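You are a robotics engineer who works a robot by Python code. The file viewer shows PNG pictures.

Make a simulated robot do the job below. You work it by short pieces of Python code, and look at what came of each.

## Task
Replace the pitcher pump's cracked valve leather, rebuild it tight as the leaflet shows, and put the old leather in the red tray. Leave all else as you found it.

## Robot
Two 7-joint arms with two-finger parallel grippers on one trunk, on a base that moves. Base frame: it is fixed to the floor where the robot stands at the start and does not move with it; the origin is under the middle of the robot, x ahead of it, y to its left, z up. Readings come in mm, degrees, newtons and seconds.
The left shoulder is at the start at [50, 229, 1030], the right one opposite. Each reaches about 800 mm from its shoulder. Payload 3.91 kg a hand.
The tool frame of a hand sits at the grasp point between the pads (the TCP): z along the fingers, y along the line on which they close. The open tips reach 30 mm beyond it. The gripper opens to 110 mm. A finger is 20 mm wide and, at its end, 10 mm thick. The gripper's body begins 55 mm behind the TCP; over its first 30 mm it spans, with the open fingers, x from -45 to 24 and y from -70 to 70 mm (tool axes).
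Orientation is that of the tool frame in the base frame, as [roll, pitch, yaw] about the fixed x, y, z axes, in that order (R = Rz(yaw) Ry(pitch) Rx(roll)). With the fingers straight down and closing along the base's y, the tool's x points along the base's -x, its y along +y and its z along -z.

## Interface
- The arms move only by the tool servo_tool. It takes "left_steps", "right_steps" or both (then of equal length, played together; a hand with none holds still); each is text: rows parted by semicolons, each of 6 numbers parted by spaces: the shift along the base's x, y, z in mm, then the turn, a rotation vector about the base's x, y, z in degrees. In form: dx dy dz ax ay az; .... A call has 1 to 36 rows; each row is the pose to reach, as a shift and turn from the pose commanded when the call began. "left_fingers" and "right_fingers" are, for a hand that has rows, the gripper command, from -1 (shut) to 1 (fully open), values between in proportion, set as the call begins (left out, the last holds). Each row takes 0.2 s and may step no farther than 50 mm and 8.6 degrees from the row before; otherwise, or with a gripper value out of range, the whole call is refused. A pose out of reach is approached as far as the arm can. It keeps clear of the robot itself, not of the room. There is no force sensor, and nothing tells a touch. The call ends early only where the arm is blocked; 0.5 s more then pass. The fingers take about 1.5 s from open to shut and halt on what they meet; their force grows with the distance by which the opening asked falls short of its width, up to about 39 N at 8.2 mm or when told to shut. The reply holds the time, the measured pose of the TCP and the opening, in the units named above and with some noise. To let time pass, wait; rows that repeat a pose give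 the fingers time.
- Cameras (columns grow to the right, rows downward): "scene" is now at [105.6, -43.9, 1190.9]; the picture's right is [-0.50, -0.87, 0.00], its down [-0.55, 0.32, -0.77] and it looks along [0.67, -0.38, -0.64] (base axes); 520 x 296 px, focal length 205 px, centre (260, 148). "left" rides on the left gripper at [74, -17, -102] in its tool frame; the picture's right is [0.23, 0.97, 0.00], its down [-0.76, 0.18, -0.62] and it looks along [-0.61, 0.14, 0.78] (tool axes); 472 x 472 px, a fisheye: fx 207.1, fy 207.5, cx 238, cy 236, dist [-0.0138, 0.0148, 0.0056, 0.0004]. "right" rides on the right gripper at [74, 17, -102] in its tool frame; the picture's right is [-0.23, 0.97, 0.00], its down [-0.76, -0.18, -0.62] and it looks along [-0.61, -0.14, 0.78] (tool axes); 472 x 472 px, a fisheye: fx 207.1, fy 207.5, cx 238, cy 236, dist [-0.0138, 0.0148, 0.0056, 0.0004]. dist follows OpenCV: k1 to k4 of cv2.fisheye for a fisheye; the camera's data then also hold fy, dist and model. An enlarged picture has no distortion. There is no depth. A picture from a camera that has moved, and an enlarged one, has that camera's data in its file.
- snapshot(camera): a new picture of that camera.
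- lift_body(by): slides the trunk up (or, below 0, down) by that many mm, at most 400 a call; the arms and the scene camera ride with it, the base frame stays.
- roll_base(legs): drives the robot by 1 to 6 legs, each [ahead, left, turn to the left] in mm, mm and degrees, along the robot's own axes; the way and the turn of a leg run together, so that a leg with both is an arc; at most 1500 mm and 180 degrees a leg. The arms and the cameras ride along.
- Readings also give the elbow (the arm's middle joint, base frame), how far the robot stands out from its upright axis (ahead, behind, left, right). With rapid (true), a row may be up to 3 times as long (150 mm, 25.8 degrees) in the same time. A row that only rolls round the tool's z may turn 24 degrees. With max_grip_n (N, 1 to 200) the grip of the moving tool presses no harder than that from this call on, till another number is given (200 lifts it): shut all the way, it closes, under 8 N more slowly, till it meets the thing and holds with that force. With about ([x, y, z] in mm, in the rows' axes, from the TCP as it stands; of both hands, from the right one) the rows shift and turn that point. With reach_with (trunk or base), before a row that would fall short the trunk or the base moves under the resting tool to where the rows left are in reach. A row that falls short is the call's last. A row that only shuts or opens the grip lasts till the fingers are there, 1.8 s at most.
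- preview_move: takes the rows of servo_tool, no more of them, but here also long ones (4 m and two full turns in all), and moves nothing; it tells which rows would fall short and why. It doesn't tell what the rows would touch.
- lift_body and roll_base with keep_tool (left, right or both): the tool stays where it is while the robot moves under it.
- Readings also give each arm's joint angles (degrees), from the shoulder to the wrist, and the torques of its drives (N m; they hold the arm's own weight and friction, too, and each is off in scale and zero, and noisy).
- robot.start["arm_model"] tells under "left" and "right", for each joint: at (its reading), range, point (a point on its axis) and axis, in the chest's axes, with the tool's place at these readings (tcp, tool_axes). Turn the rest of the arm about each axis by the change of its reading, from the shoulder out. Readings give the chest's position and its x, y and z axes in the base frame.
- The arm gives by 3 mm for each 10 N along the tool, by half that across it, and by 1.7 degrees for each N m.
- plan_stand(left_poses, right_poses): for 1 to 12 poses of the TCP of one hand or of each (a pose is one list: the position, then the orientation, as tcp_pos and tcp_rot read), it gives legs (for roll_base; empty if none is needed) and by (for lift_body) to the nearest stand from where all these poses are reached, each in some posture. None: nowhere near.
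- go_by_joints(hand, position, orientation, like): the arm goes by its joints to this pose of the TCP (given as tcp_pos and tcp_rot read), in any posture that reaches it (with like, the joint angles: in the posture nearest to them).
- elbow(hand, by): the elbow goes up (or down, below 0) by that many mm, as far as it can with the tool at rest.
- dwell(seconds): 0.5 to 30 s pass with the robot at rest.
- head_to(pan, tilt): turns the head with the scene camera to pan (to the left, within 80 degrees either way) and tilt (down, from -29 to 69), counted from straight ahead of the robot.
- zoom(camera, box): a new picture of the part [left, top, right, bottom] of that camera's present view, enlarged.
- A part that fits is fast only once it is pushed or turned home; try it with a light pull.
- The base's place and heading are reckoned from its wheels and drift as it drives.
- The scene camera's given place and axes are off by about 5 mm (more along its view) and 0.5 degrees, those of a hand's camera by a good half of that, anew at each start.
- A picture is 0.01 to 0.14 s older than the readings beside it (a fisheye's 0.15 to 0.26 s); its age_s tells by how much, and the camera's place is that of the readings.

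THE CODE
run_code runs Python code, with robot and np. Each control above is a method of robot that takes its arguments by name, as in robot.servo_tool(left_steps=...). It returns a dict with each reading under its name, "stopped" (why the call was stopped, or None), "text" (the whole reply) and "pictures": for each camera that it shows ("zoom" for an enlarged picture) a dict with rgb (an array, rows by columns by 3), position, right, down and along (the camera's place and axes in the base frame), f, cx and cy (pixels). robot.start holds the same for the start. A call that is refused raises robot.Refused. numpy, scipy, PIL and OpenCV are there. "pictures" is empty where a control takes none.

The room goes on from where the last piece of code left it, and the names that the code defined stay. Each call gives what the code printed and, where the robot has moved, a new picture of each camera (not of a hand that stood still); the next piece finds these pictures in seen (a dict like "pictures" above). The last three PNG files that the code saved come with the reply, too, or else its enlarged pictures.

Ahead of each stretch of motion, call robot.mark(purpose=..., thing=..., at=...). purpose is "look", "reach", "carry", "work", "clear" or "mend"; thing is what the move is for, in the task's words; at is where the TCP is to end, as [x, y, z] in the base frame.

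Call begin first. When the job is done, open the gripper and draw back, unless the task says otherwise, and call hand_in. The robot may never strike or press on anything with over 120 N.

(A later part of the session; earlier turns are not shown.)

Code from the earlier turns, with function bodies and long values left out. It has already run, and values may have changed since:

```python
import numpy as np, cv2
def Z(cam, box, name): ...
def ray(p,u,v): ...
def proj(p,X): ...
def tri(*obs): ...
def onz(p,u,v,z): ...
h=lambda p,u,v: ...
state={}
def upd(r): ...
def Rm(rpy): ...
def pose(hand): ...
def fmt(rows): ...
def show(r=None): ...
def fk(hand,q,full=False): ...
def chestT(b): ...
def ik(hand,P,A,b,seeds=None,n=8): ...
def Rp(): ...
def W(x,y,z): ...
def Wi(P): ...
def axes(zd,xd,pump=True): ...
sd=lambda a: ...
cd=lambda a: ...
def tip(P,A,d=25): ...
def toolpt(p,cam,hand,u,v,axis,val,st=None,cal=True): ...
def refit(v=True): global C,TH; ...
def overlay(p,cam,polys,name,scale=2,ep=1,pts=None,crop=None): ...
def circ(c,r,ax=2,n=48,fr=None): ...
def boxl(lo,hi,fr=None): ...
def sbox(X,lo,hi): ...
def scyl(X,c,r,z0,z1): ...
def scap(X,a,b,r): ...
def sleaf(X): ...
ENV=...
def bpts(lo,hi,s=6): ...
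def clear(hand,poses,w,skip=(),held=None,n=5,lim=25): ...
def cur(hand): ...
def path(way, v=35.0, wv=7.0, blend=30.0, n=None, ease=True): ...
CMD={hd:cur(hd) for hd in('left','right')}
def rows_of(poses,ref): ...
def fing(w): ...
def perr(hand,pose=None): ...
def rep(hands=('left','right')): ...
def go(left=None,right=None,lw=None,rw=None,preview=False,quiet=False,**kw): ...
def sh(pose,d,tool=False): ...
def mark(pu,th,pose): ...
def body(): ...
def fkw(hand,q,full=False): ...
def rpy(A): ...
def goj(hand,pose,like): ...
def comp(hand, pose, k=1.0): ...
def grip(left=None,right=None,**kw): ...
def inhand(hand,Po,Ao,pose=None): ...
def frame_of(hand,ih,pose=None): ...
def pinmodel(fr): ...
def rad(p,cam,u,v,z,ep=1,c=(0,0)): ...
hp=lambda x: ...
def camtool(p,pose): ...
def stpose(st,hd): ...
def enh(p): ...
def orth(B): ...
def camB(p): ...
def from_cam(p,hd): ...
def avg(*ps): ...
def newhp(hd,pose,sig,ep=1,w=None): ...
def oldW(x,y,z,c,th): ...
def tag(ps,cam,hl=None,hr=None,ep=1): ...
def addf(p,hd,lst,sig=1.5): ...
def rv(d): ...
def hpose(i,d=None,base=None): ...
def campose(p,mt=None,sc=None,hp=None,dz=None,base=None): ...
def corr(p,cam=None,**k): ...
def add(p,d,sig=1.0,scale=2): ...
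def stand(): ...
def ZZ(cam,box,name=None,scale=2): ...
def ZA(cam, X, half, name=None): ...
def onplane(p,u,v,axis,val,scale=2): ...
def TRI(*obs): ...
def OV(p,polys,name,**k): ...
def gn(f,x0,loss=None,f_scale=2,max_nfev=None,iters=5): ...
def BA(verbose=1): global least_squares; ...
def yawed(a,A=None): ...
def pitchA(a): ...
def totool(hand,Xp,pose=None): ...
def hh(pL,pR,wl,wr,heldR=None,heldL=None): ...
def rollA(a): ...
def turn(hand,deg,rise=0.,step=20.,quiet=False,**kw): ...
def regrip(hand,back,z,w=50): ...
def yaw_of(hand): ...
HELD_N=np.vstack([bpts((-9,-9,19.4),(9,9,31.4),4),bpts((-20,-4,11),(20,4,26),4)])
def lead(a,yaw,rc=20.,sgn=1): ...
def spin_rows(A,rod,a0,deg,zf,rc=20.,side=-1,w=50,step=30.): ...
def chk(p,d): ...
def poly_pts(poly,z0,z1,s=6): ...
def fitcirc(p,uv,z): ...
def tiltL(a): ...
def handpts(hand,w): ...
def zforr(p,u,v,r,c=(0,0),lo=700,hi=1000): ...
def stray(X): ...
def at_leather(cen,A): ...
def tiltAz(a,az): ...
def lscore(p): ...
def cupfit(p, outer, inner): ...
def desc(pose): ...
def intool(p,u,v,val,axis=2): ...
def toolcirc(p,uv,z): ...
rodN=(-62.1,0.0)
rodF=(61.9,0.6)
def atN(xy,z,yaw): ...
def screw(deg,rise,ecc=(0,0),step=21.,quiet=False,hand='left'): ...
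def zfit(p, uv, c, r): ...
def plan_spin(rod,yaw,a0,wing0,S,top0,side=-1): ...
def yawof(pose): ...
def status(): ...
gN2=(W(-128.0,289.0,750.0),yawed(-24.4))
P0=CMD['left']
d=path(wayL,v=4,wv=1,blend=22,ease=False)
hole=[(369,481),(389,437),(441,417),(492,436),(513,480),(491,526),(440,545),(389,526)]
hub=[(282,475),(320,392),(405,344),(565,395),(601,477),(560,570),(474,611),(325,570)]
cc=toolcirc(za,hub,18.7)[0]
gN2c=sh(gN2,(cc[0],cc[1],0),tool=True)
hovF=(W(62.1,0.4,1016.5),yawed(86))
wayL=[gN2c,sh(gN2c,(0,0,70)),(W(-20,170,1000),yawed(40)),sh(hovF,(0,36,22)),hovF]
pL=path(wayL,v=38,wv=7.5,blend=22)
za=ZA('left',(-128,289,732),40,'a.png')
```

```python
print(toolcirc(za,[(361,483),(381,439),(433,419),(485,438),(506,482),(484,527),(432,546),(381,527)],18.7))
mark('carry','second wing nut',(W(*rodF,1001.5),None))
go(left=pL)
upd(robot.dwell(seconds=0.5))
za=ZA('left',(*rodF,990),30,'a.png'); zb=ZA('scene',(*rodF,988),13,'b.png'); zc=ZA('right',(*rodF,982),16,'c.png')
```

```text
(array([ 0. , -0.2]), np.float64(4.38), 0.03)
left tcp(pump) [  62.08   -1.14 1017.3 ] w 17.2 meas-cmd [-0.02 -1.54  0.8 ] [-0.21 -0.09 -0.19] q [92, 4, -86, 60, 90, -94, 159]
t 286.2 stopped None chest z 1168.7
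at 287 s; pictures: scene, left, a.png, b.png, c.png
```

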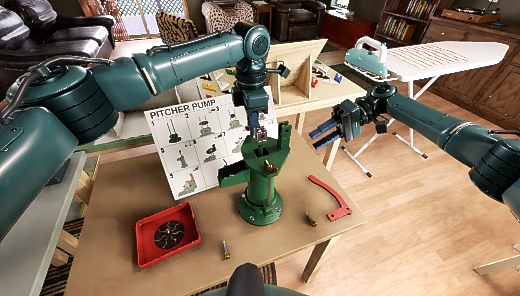

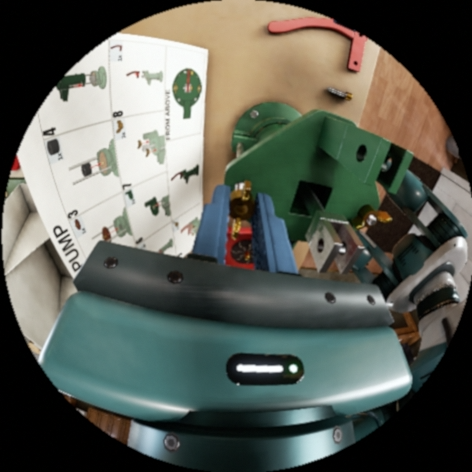

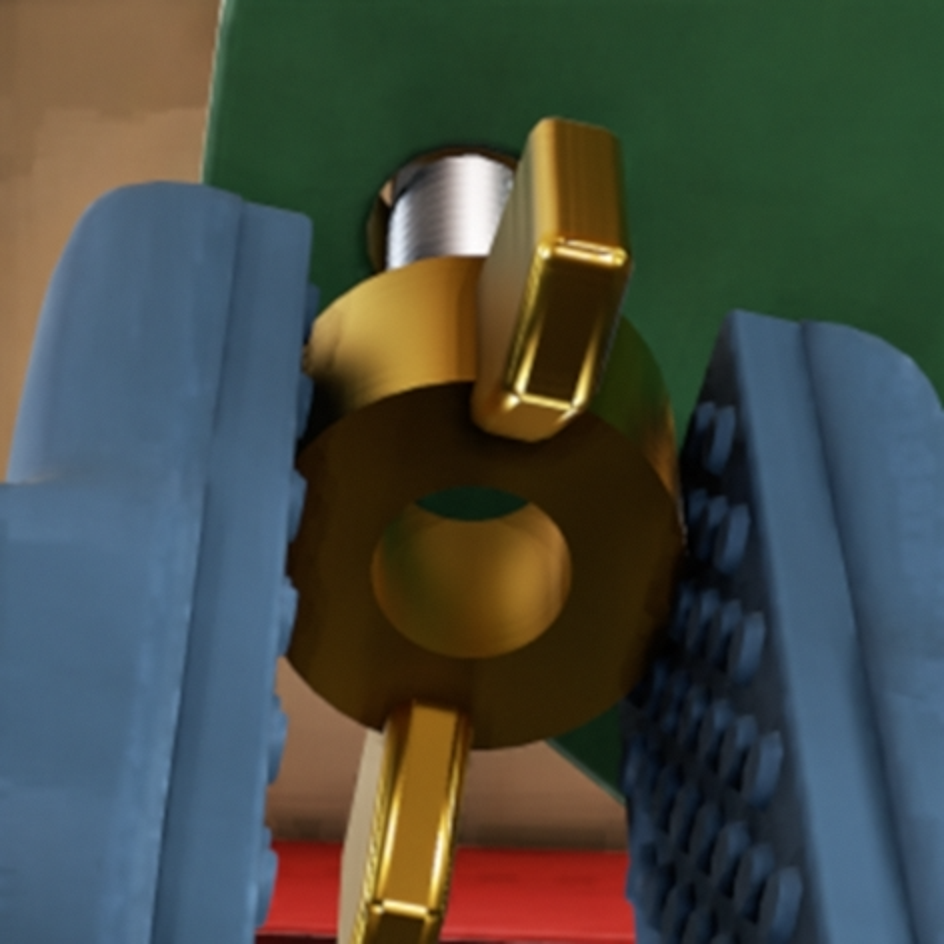

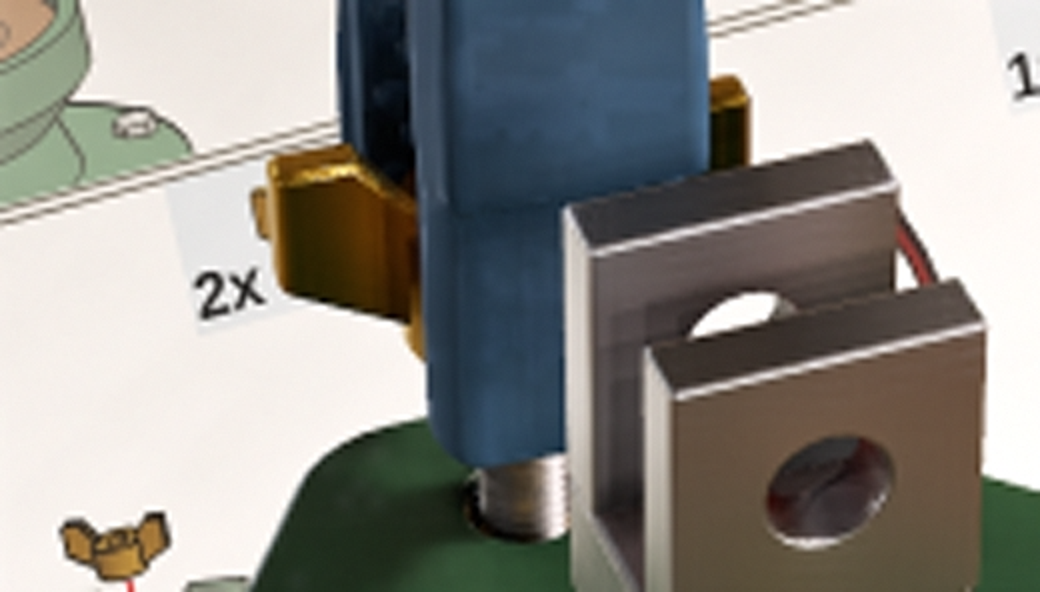

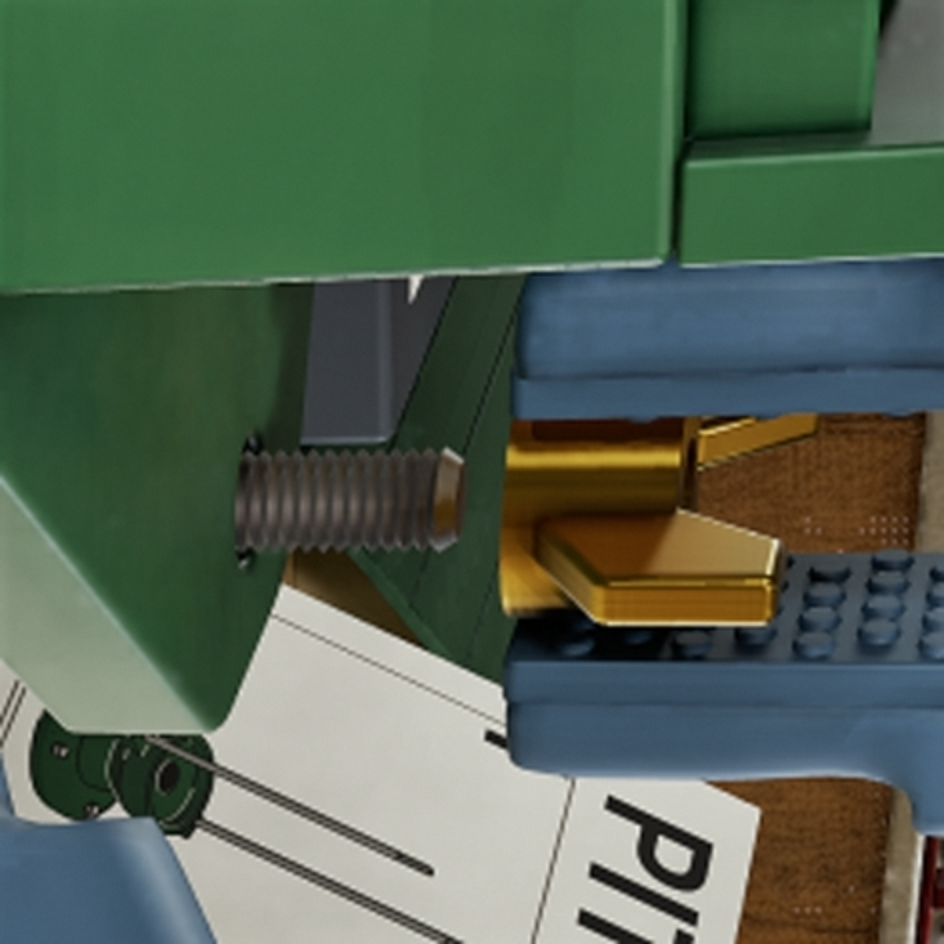

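```python
print('right: rod top',onplane(zc,453,499,1,0.6),'rod base',onplane(zc,247,503,1,0.6),'hub bottom edge',onplane(zc,520,614,1,0.6-4))
print('hub z',zfit(zc,[(503,470),(499,540)],np.array([62.5,0.6]),9.5),zfit(zc,[(683,450),(680,490)],np.array([62.5,0.6]),9.5))
for zt in (1006.3,1007): 
    a=onplane(zb,274,163,2,zt); b=onplane(zb,742,83,2,zt); print('wings scene',a,b,(a+b)/2)
print('rod scene',onplane(zb,525,510,2,966))
print('nut (left cam)',onplane(za,471,572,2,1016.5-18.7),'cap hole (left cam)',fitcirc(za,[(365,235),(375,195),(412,158),(460,146),(505,153),(378,272)],966))
print('rod edge left cam',onplane(za,387,240,2,967.5))
o,d=ray(campose(zc),260,307); 
# silhouette of the hub, seen from the right camera: distance of the rod's axis from that ray
def raydist(p,u,v,c):
    o,d=ray(campose(p),(u+.5)/2-.5,(v+.5)/2-.5); o=Wi(o); d=Rp().T@d; n=np.array([-d[1],d[0]]); n/=np.linalg.norm(n); return (o[:2]-np.array(c))@n, n.round(2)
print('hub side',raydist(zc,520,614,rodF),'rod sides',raydist(zc,400,549,rodF),raydist(zc,400,451,rodF))
print('scene: wings',raydist(zb,270,200,rodF),raydist(zb,750,125,rodF),'rod',raydist(zb,480,490,rodF),raydist(zb,569,490,rodF))
print('left: hole',raydist(za,372,572,rodF),raydist(za,571,572,rodF),'rod',raydist(za,387,245,rodF))
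```

```text
right: rod top [ 62.9   0.6 982.5] rod base [ 63.    0.6 966.8] hub bottom edge [ 70.7  -3.4 988.1]
hub z [987.2 987.3] [999.6 999.7]
wings scene [  62.7   20.1 1006.3] [  59.9  -18.8 1006.3] [  61.3    0.7 1006.3]
wings scene [  61.8   20.4 1007. ] [  59.1  -18.5 1007. ] [  60.4    1.  1007. ]
rod scene [ 60.5   0.5 966. ]
nut (left cam) [ 62.3   0.3 997.8] cap hole (left cam) (array([62.8, -0.8]), np.float64(4.92), 0.06)
rod edge left cam [ 66.6  -0.5 967.5]
hub side (np.float64(-9.654186233541317), array([-0.9,  0.5])) rod sides (np.float64(-4.67283443273727), array([-0.9,  0.5])) (np.float64(2.808962875984684), array([-0.9,  0.5]))
scene: wings (np.float64(19.574980350656865), array([0.3, 1. ])) (np.float64(-19.537321639068068), array([0.3, 0.9])) rod (np.float64(3.277072517409571), array([0.3, 1. ])) (np.float64(-4.27422031574182), array([0.3, 0.9]))
left: hole (np.float64(-4.749466641869185), array([-1. , -0.1])) (np.float64(4.128062134288202), array([-1. , -0.2])) rod (np.float64(-4.535743472199129), array([-1. , -0.1]))
at 287 s; pictures: none, as the robot has not moved
```

```python
cF=(62.6,-0.3)
tq0=np.array(state['left_joint torques'])
go(left=[atN(cF,z,86) for z in (1016,1014,1011.5,1009,1006.5)])
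print(np.round(np.array(state['left_joint torques'])-tq0,2))
if perr('left')[0][2]<2.2:
    go(left=[atN(cF,z,86) for z in (1004,1001.5,999.7)])
    print(np.round(np.array(state['left_joint torques'])-tq0,2))
upd(robot.dwell(seconds=0.5))
za=ZA('left',(*rodF,980),30,'a.png'); zc=ZA('right',(*rodF,974),12,'c.png')
```

```text
left tcp(pump) [  62.21    1.   1007.  ] w 17.2 meas-cmd [-0.39  1.3   0.5 ] [-0.21 -0.09 -0.19] q [91, 4, -86, 60, 89, -94, 159]
t 288.0 stopped None chest z 1168.7
[-0.2  0.5  0.5  0.2 -0.1  0.1  0. ]
left tcp(pump) [  63.19   -0.39 1001.1 ] w 17.2 meas-cmd [ 0.59 -0.09  1.4 ] [-0.21 -0.09 -0.19] q [91, 4, -86, 60, 89, -93, 159]
t 288.8 stopped None chest z 1168.7
[-0.7 -0.1 -0.4 -0.5 -0.3  0.1 -0. ]
at 289 s; pictures: scene, left, a.png, c.png
```

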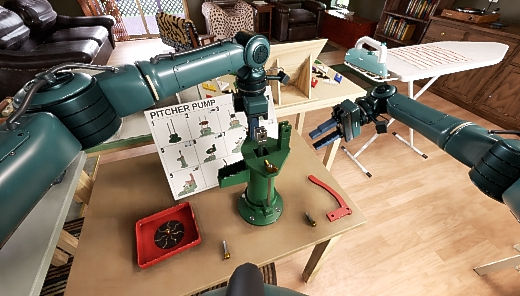

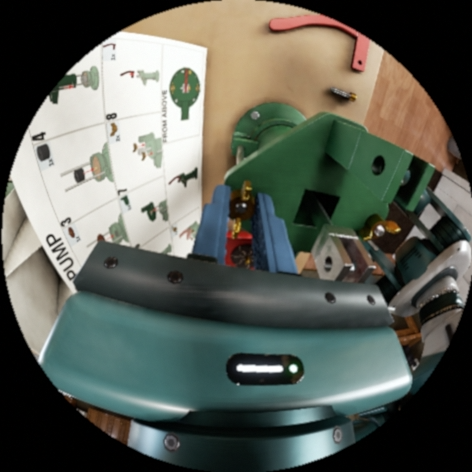

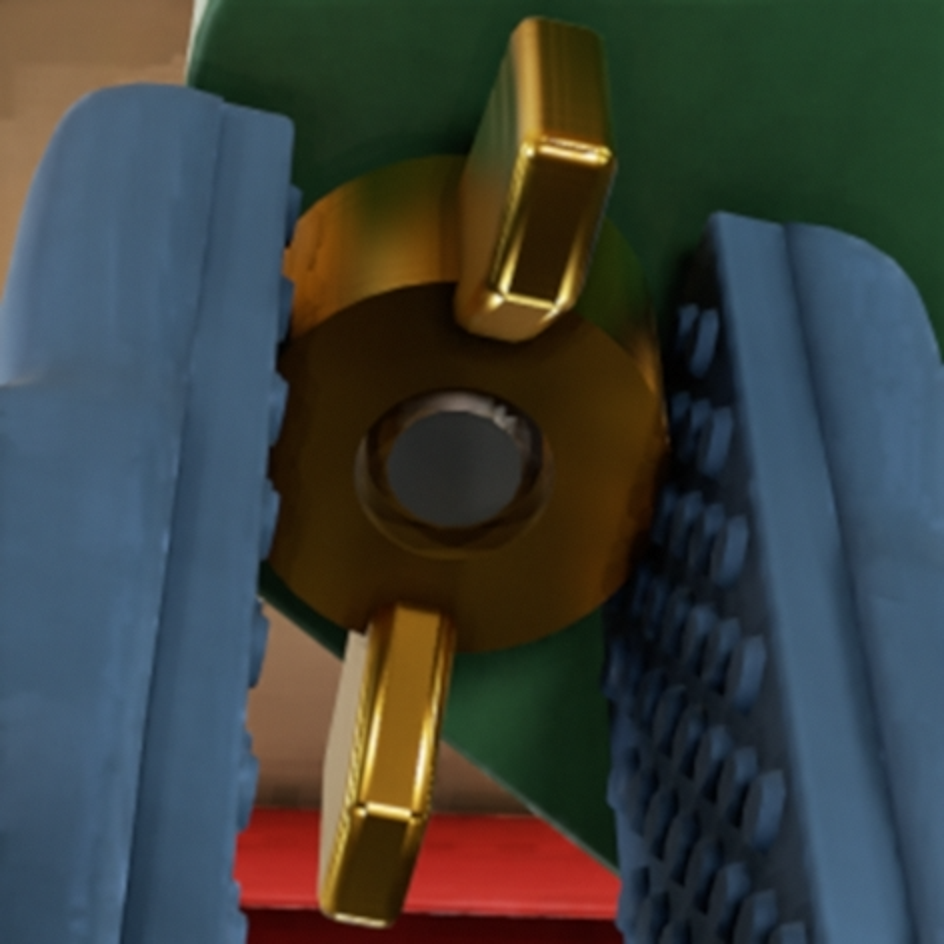

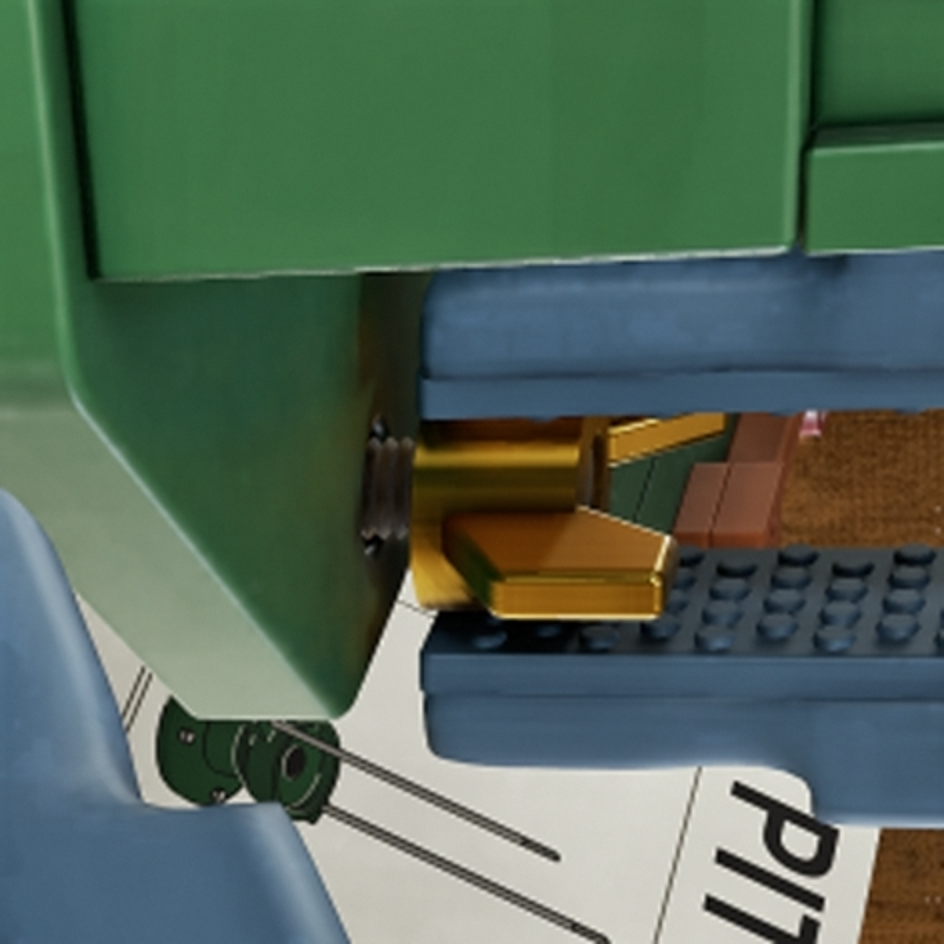

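```python
cR=np.array([62.9,0.6])
h0=zfit(zc,[(413,470),(411,540)],cR,9.5).mean(); print('hub bottom',h0,'cap',zfit(zc,[(363,480),(362,510)],cR,5.4))
mark('work','second wing nut',CMD['left'])
screw(-310,-1.4,ecc=(0.3,0))
upd(robot.dwell(seconds=0.5))
za=ZA('left',(*rodF,980),30,'a.png'); zc=ZA('right',(*rodF,974),12,'c.png')
```

```text
hub bottom 971.51 cap [967. 967.]
left tcp(pump) [  62.36   -1.   1000.7 ] w 17.2 meas-cmd [ 0.   -0.61  2.4 ] [ 0.01 -0.28  0.21] q [90, 4, -86, 60, 88, -93, -150]
t 292.9 stopped None chest z 1172.8
tq [12.96, -0.91, 3.37, -0.06, -0.07, 0.04, -0.02]
at 293 s; pictures: scene, left, a.png, c.png
```

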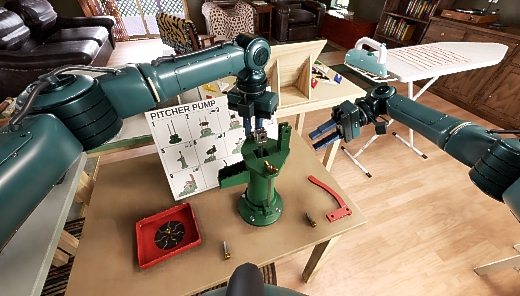

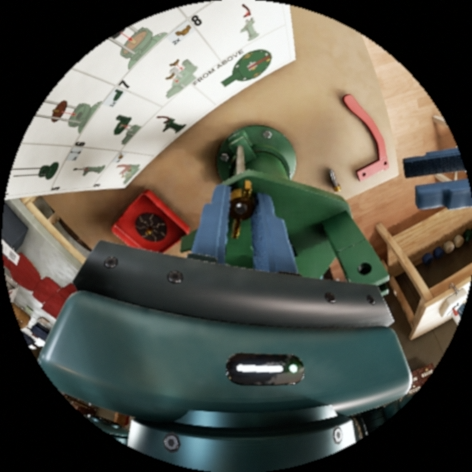

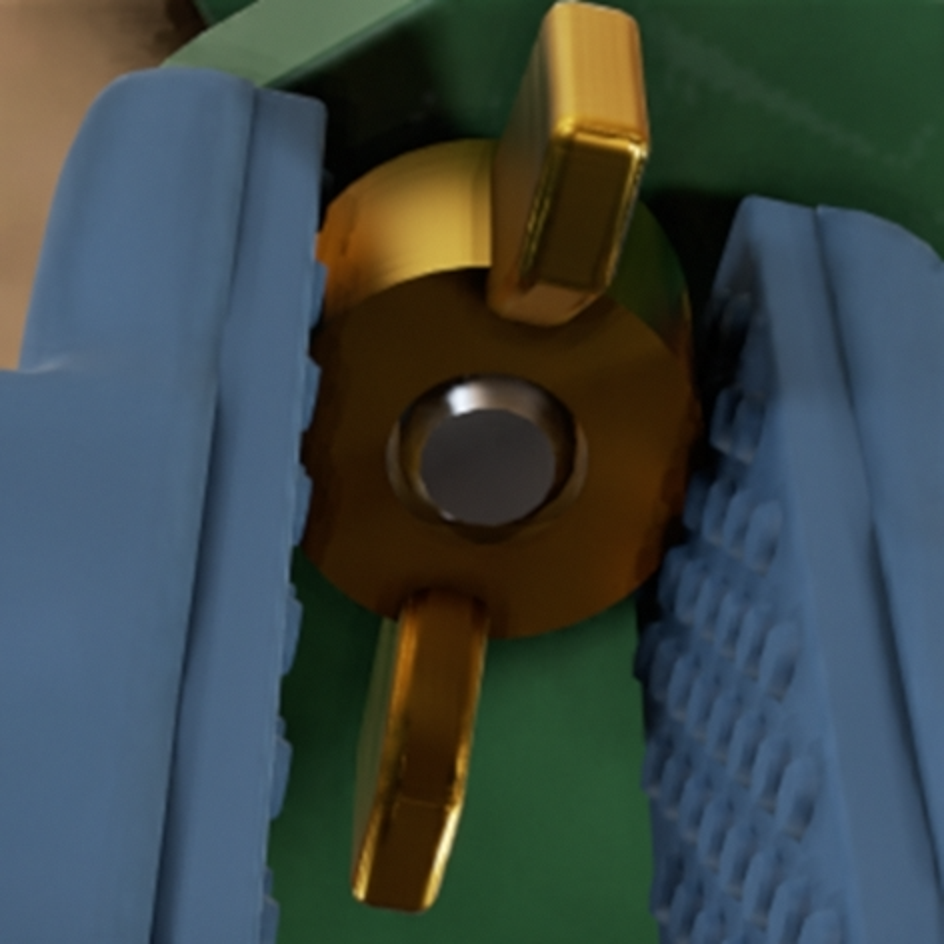

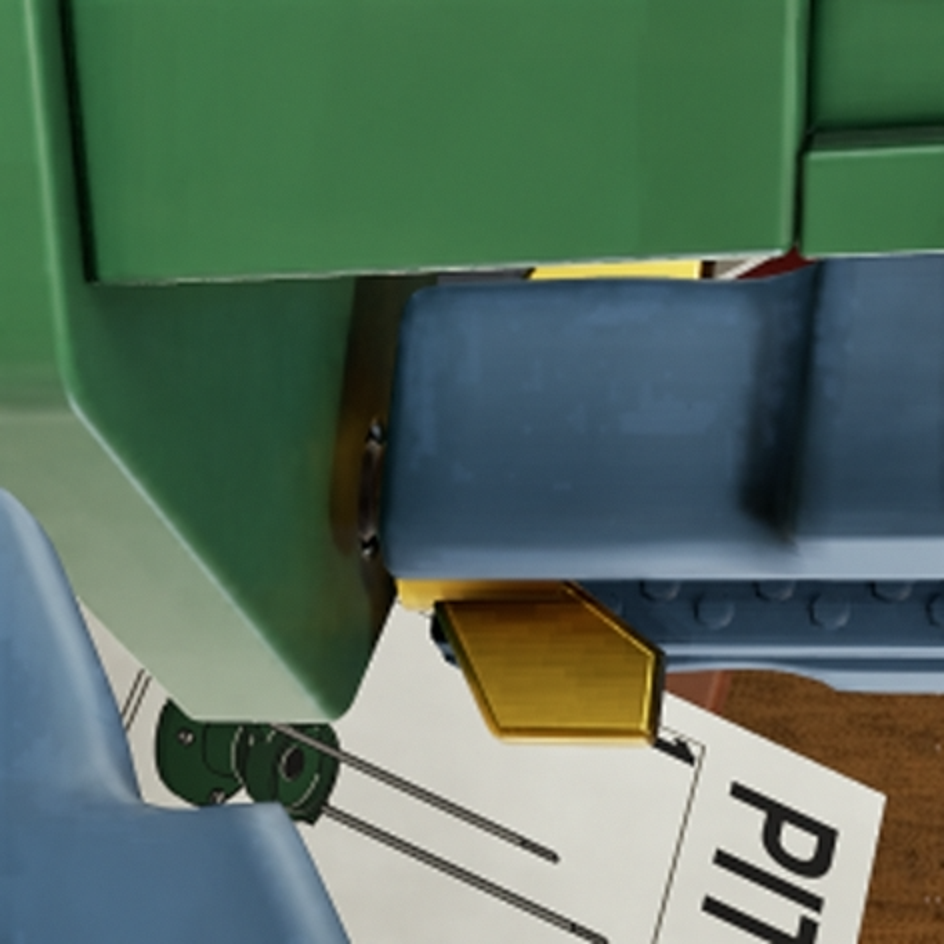

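```python
rodFc=(62.4,-0.1)
s0,rows,ae=plan_spin(rodFc,136,-134,-224,1120,981.6,side=1)
P0=CMD['left']; A=P0[1]; up=(W(*rodFc,Wi(s0[0])[2]),A)
pre=[(P0[0]*0.6+up[0]*0.4,A),up,s0]
zE=Wi(rows[-1][0])[2]; da=(-134-ae)%360
post=[(W(rodFc[0]+(20+10*t)*cd(ae+da*t),rodFc[1]+(20+10*t)*sd(ae+da*t),zE)-A[:,1]*30,A) for t in (0.25,0.65,1.0)]
print(ae,da,len(rows),desc(post[-1]))
allr=pre+rows+post
print(clear('left',allr,50,lim=25,n=6), hh(rows,[CMD['right']],50,40))
go(left=[CMD['left']],lw=50,quiet=True)
go(left=allr[:24],quiet=True)
go(left=allr[24:])
upd(robot.dwell(seconds=0.5))
za=ZA('left',(*rodF,980),45,'a.png'); zc=ZA('right',(*rodF,974),12,'c.png')
```

```text
-1306.2001550328264 92.20015503282639 41 P [  62.4   -0.1 1009.6]  x [ 0.7 -0.7  0. ] y [-0.7 -0.7  0. ] z [ 0.  0. -1.]
[('finger/rods', 4.7, 31), ('finger/cap', 8.4, 0), ('finger/clevis', 9.6, 45), ('finger/barrel', 20.9, 0), ('body/post', 21.6, 0), ('body/clevis', 22.0, 0)] (np.float64(115.8), 36)
left tcp(pump) [  61.25   -0.94 1010.4 ] w 49.9 meas-cmd [-1.15 -0.84  0.8 ] [ 0.   -0.14  0.21] q [92, 4, -87, 59, 90, -94, -150]
t 304.3 stopped None chest z 1168.9
at 305 s; pictures: scene, left, a.png, c.png
```

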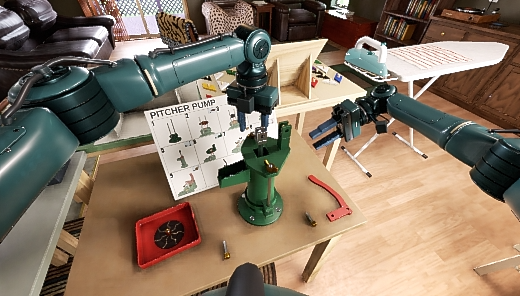

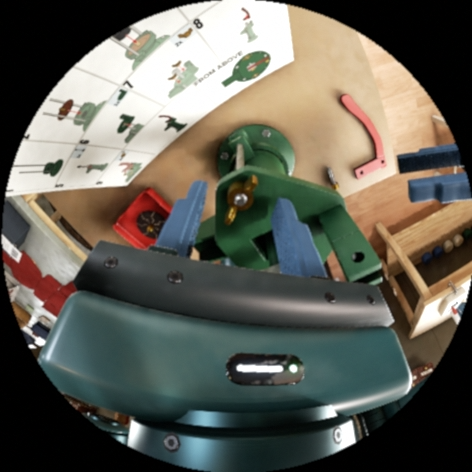

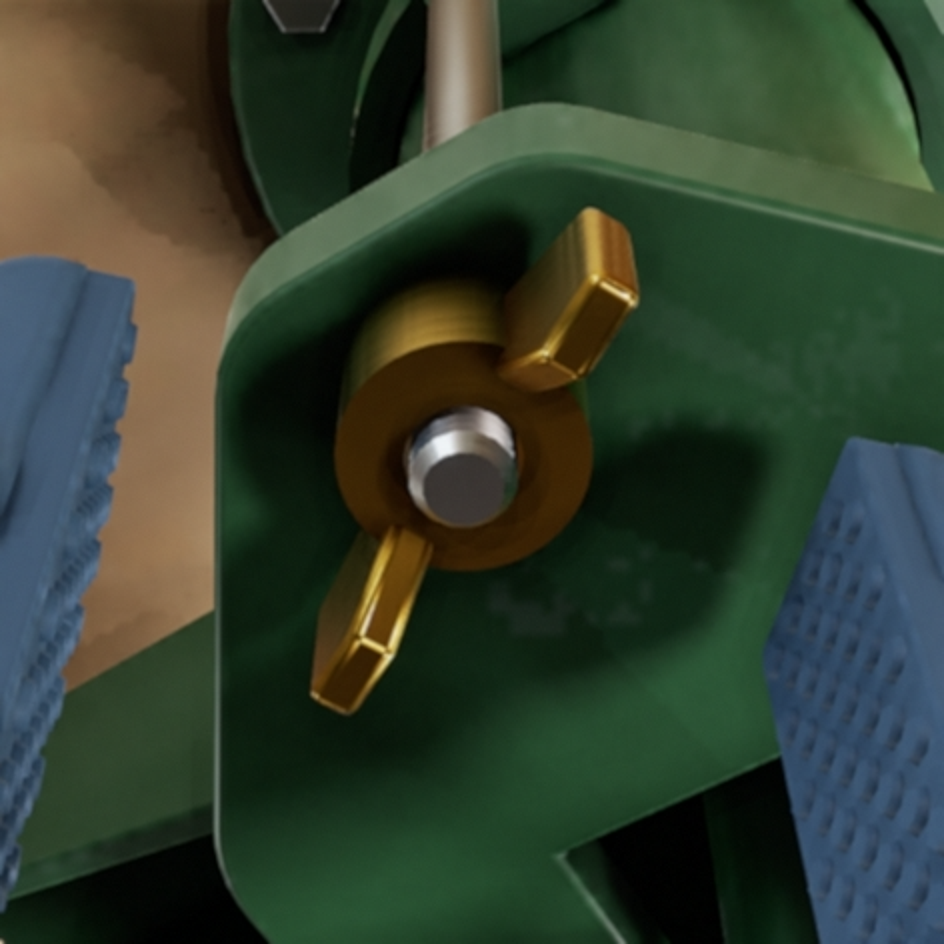

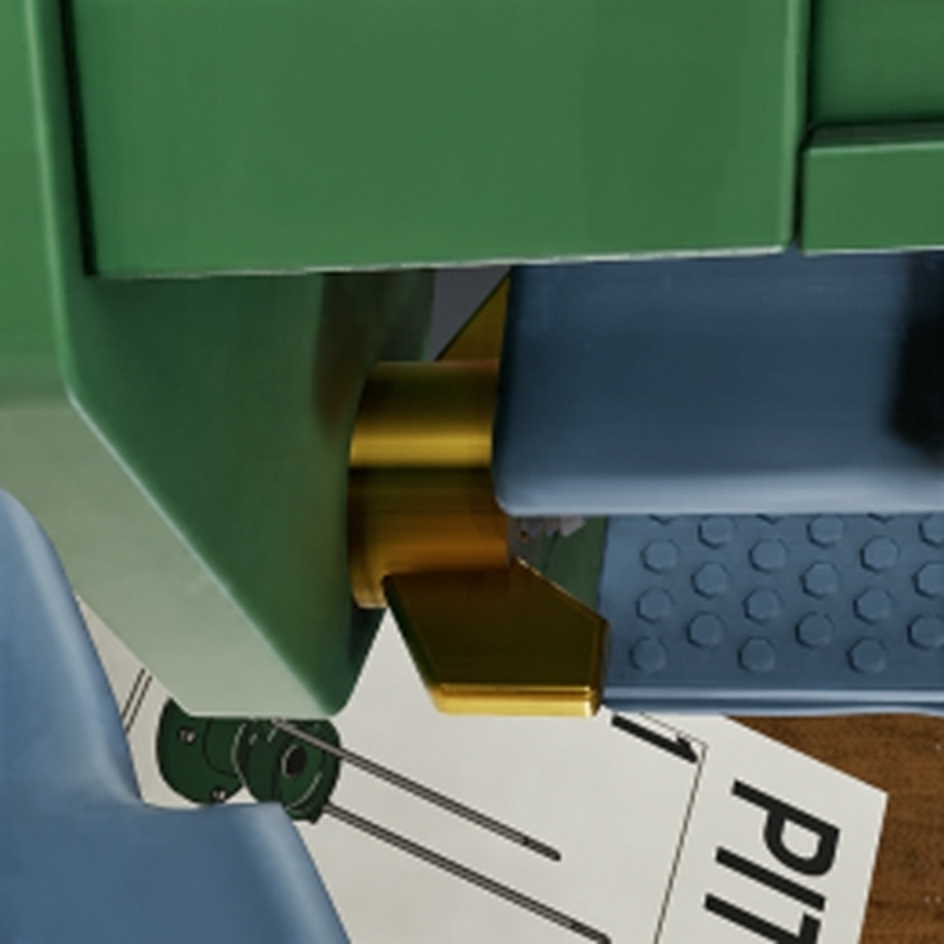

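```python
print('hub bottom',zfit(zc,[(349,480),(347,530)],cR,9.5))
a,b=onplane(za,617,290,2,987),onplane(za,331,704,2,987); wa=np.degrees(np.arctan2(*(a-b)[[1,0]])); print(a,b,(a+b)/2,wa)
wa=(wa+90)%180-90
z0=Wi(CMD['left'][0])[2]
turn('left',wa+224,997.4-z0,step=23,quiet=True)
go(left=[CMD['left']],lw=0,quiet=True); status()
screw(-85,-0.3,quiet=True); status()
za=ZA('left',(*rodF,980),30,'a.png'); zc=ZA('right',(0,0,970),62,'c.png')
```

```text
hub bottom [966.7 966.7]
[ 73.2 -17.3 987. ] [ 55.   16.4 987. ] [ 64.1  -0.5 987. ] -61.6247052905282
yaw cmd -61.6 rot lag [-0.1 -0.1  0.3] dz 1.1 w 17.6 J7 12.2 tq [0.01, -0.08, -0.01]
yaw cmd -146.6 rot lag [-0.1  0.   0.6] dz 0.4 w 16.4 J7 -72.7 tq [0.3, -0.46, -0.37]
at 309 s; pictures: scene, left, a.png, c.png
```

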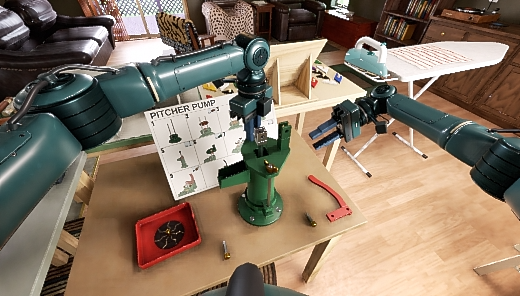

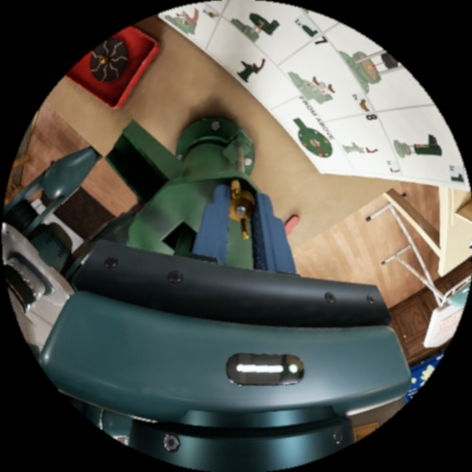

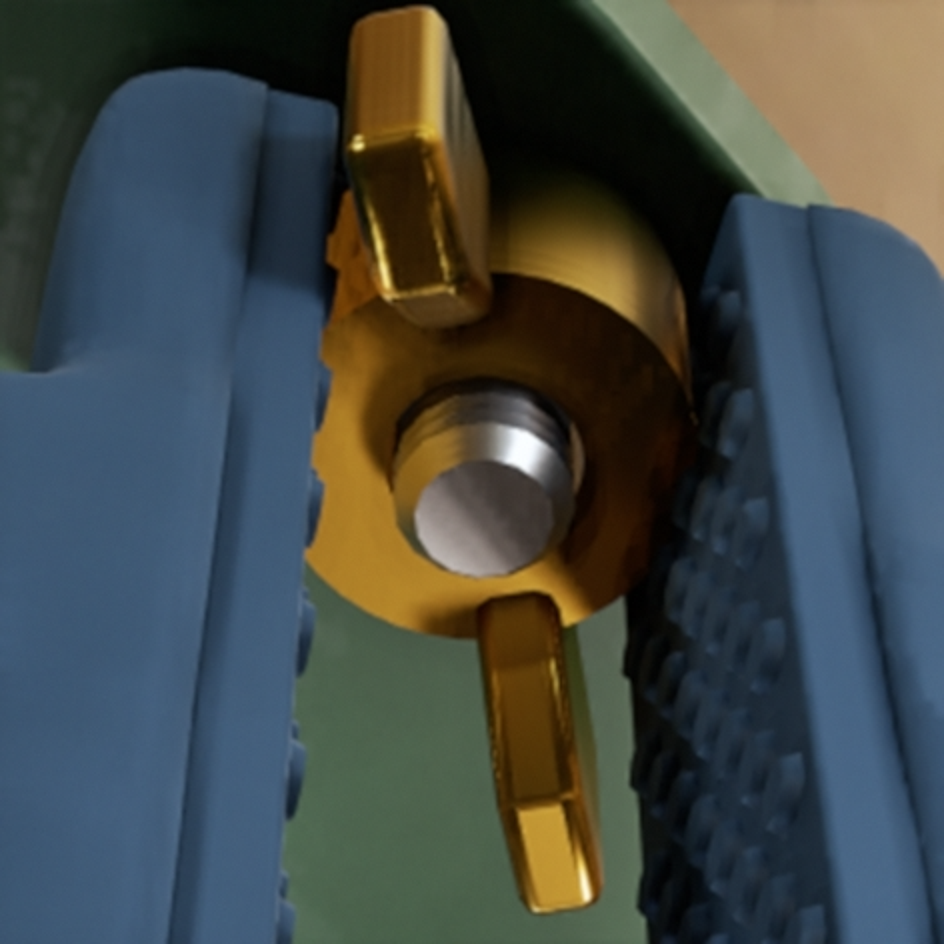

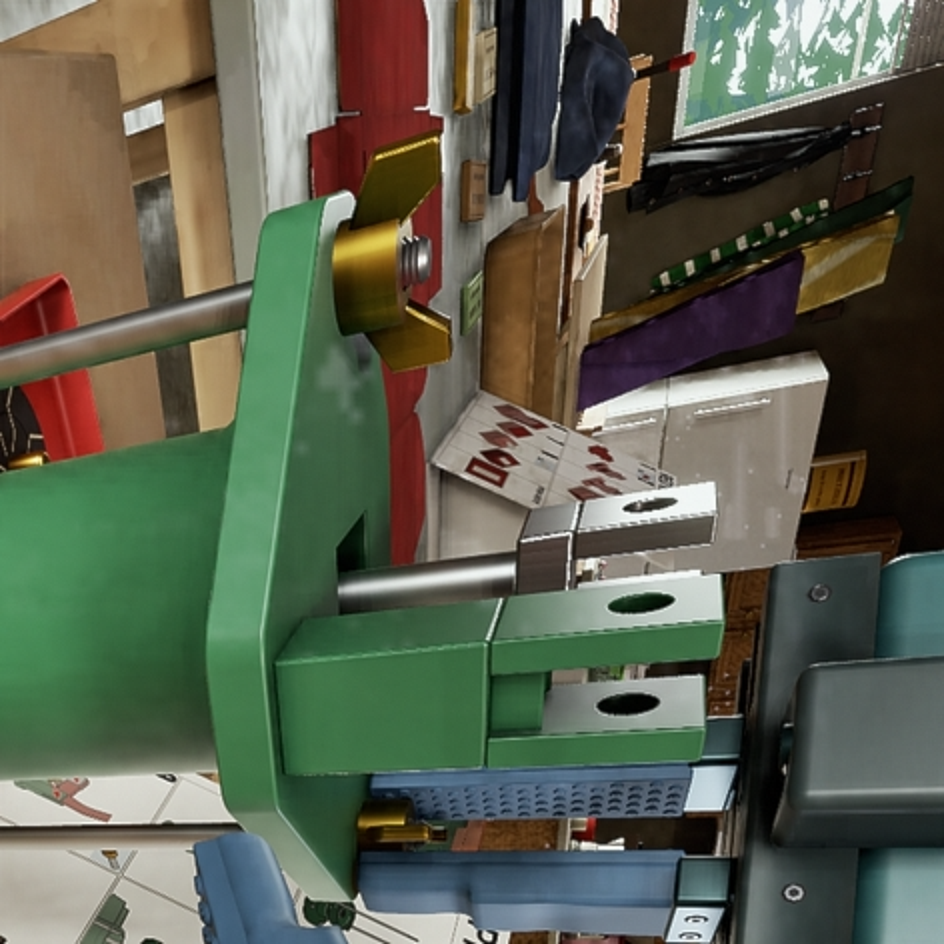

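```python
def wingang(p,f,b,zt=10.0):
    a=intool(p,*f,zt); c_=intool(p,*b,zt); return -np.degrees(np.arctan2((a-c_)[1],(a-c_)[0]))
print('slip',wingang(za,(392,140),(565,908)))
for i in range(3):
    screw(-12,-0.02,quiet=True,step=8); status()
    if abs(state['left_joint torques'][6])>0.85 or state['left_width']>20: break
upd(robot.dwell(seconds=0.5))
za=ZA('left',(*rodF,980),30,'a.png'); zc=ZA('right',(0,0,970),62,'c.png')
```

```text
slip 24.4790674600443
yaw cmd -158.6 rot lag [-0.2 -0.1  1. ] dz 0.4 w 16.8 J7 -84.2 tq [0.58, -0.44, -0.47]
yaw cmd -170.6 rot lag [-0.3 -0.1  1. ] dz 0.4 w 17.2 J7 -96.2 tq [0.17, -0.47, -0.38]
yaw cmd 177.4 rot lag [-0.1  0.1  1. ] dz 0.5 w 17.3 J7 -108.3 tq [-0.21, -0.12, -0.5]
at 312 s; pictures: scene, left, a.png, c.png
```

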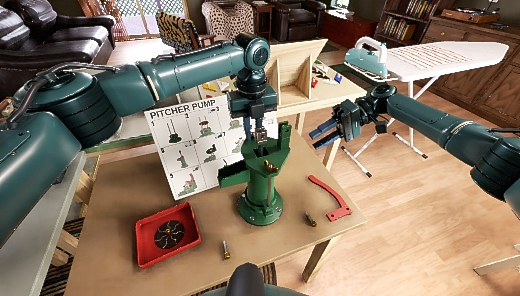

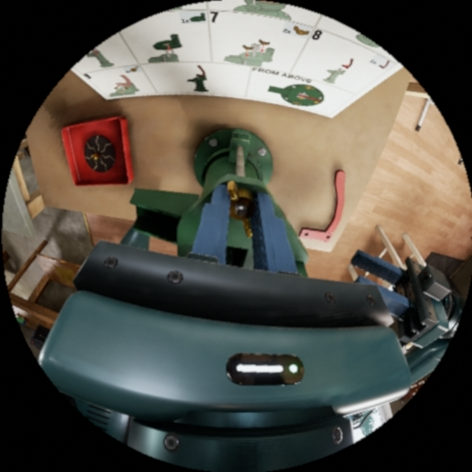

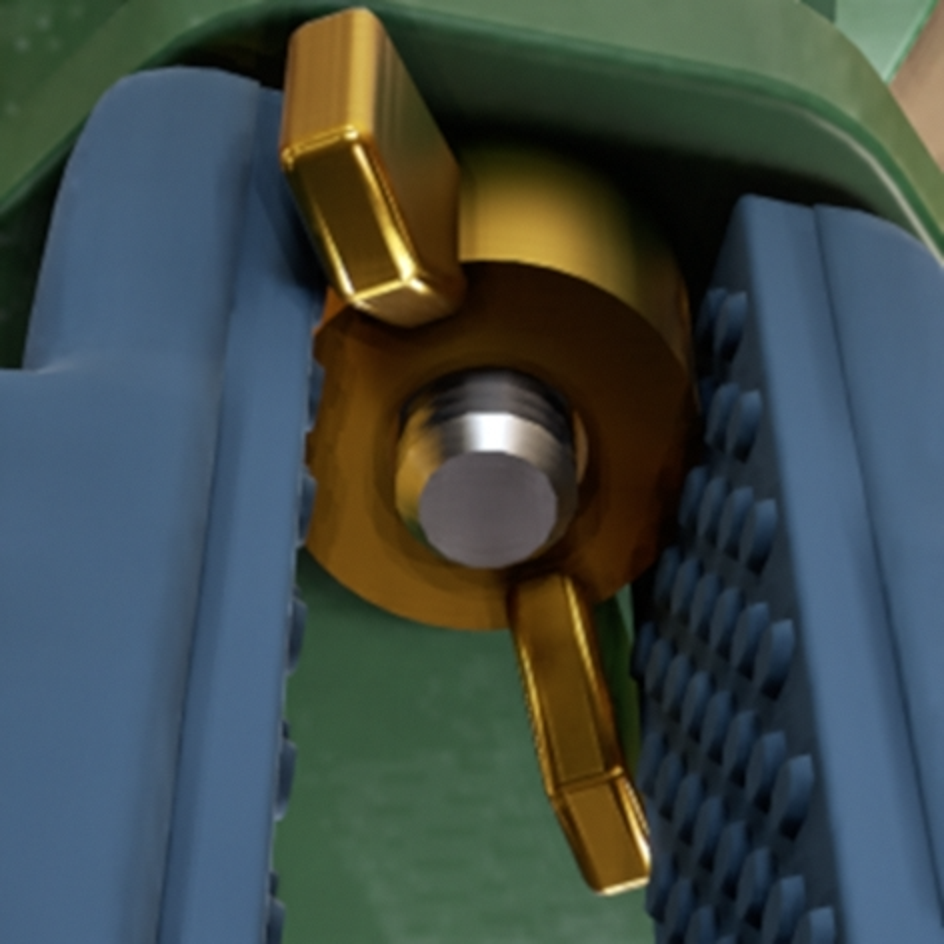

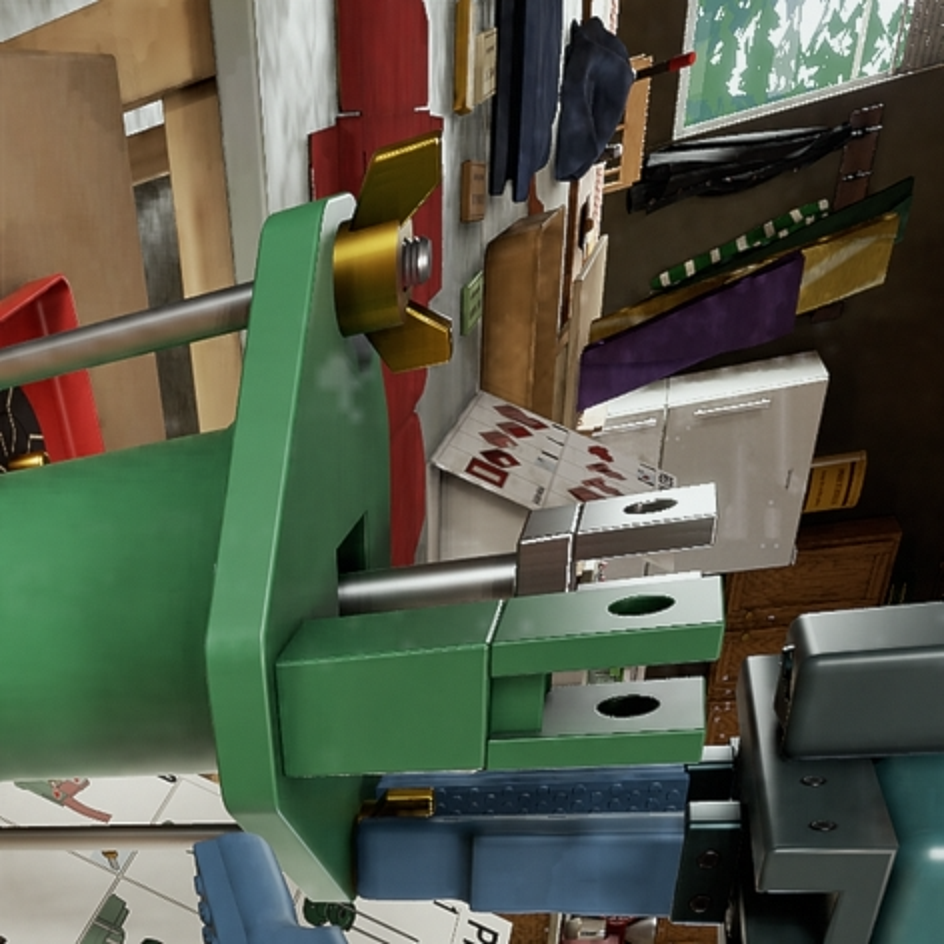

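```python
print('slip',wingang(za,(320,143),(622,886)))
for i in range(4):
    screw(-13,-0.04,quiet=True,step=8); status()
    if abs(state['left_joint torques'][6])>0.8 or state['left_width']>19.5: break
upd(robot.dwell(seconds=0.5))
za=ZA('left',(*rodF,980),30,'a.png'); zc=ZA('right',(0,0,970),62,'c.png')
```

```text
slip 32.636381362241984
yaw cmd 164.4 rot lag [-0.3  0.1  1.2] dz 0.4 w 17.6 J7 -121.1 tq [-0.33, -0.32, -0.59]
yaw cmd 151.4 rot lag [-0.1  0.3  1.3] dz 0.4 w 17.6 J7 -134.3 tq [0.07, 0.0, -0.62]
yaw cmd 138.4 rot lag [-0.1  0.1  1.6] dz 0.5 w 17.7 J7 -146.9 tq [-0.03, -0.05, -0.82]
at 316 s; pictures: scene, left, a.png, c.png
```

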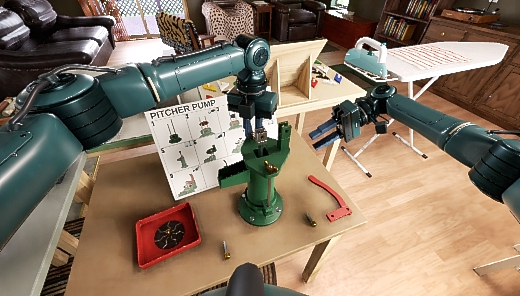

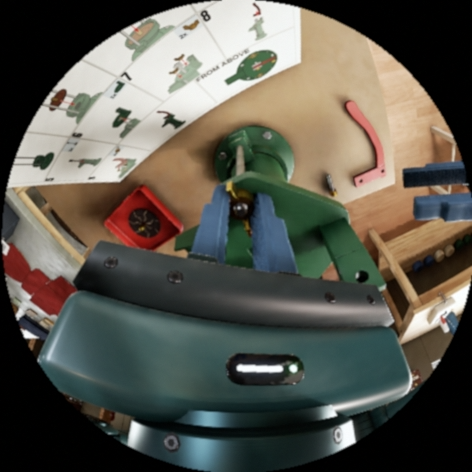

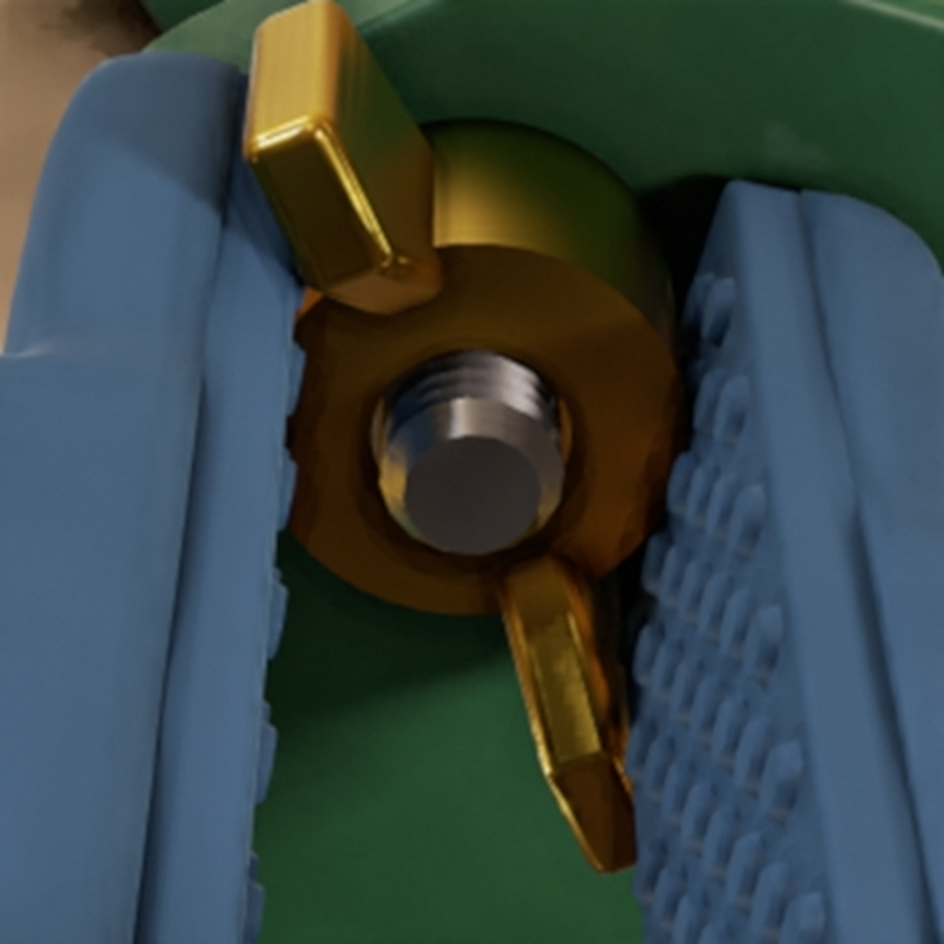

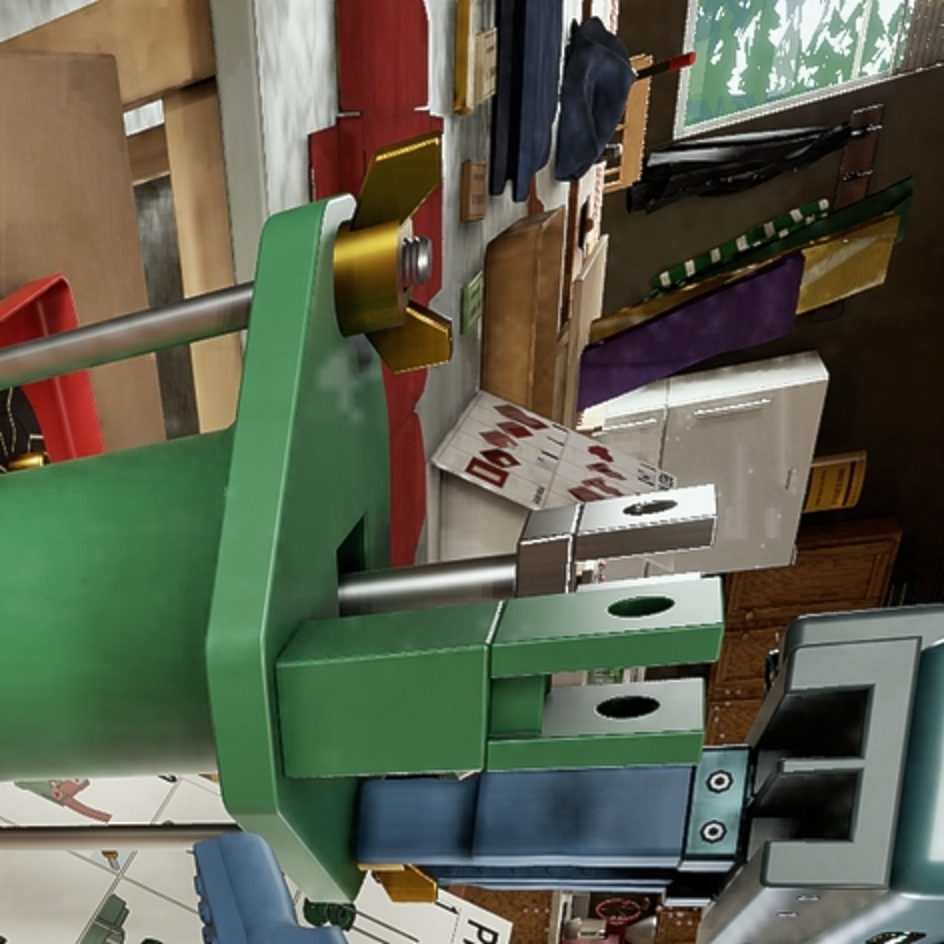

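```python
print('slip',wingang(za,(285,135),(622,866)))
screw(-16,-0.04,quiet=True,step=8); status()
upd(robot.dwell(seconds=0.5))
za=ZA('left',(*rodF,980),30,'a.png'); zc=ZA('right',(*rodN,972),12,'c.png'); zb=ZA('scene',(0,-15,985),45,'b.png')
```

```text
slip 34.94649056566738
yaw cmd 122.4 rot lag [0.1 0.3 2. ] dz 0.4 w 17.7 J7 -162.6 tq [-0.01, -0.13, -0.9]
at 317 s; pictures: scene, left, a.png, c.png, b.png
```

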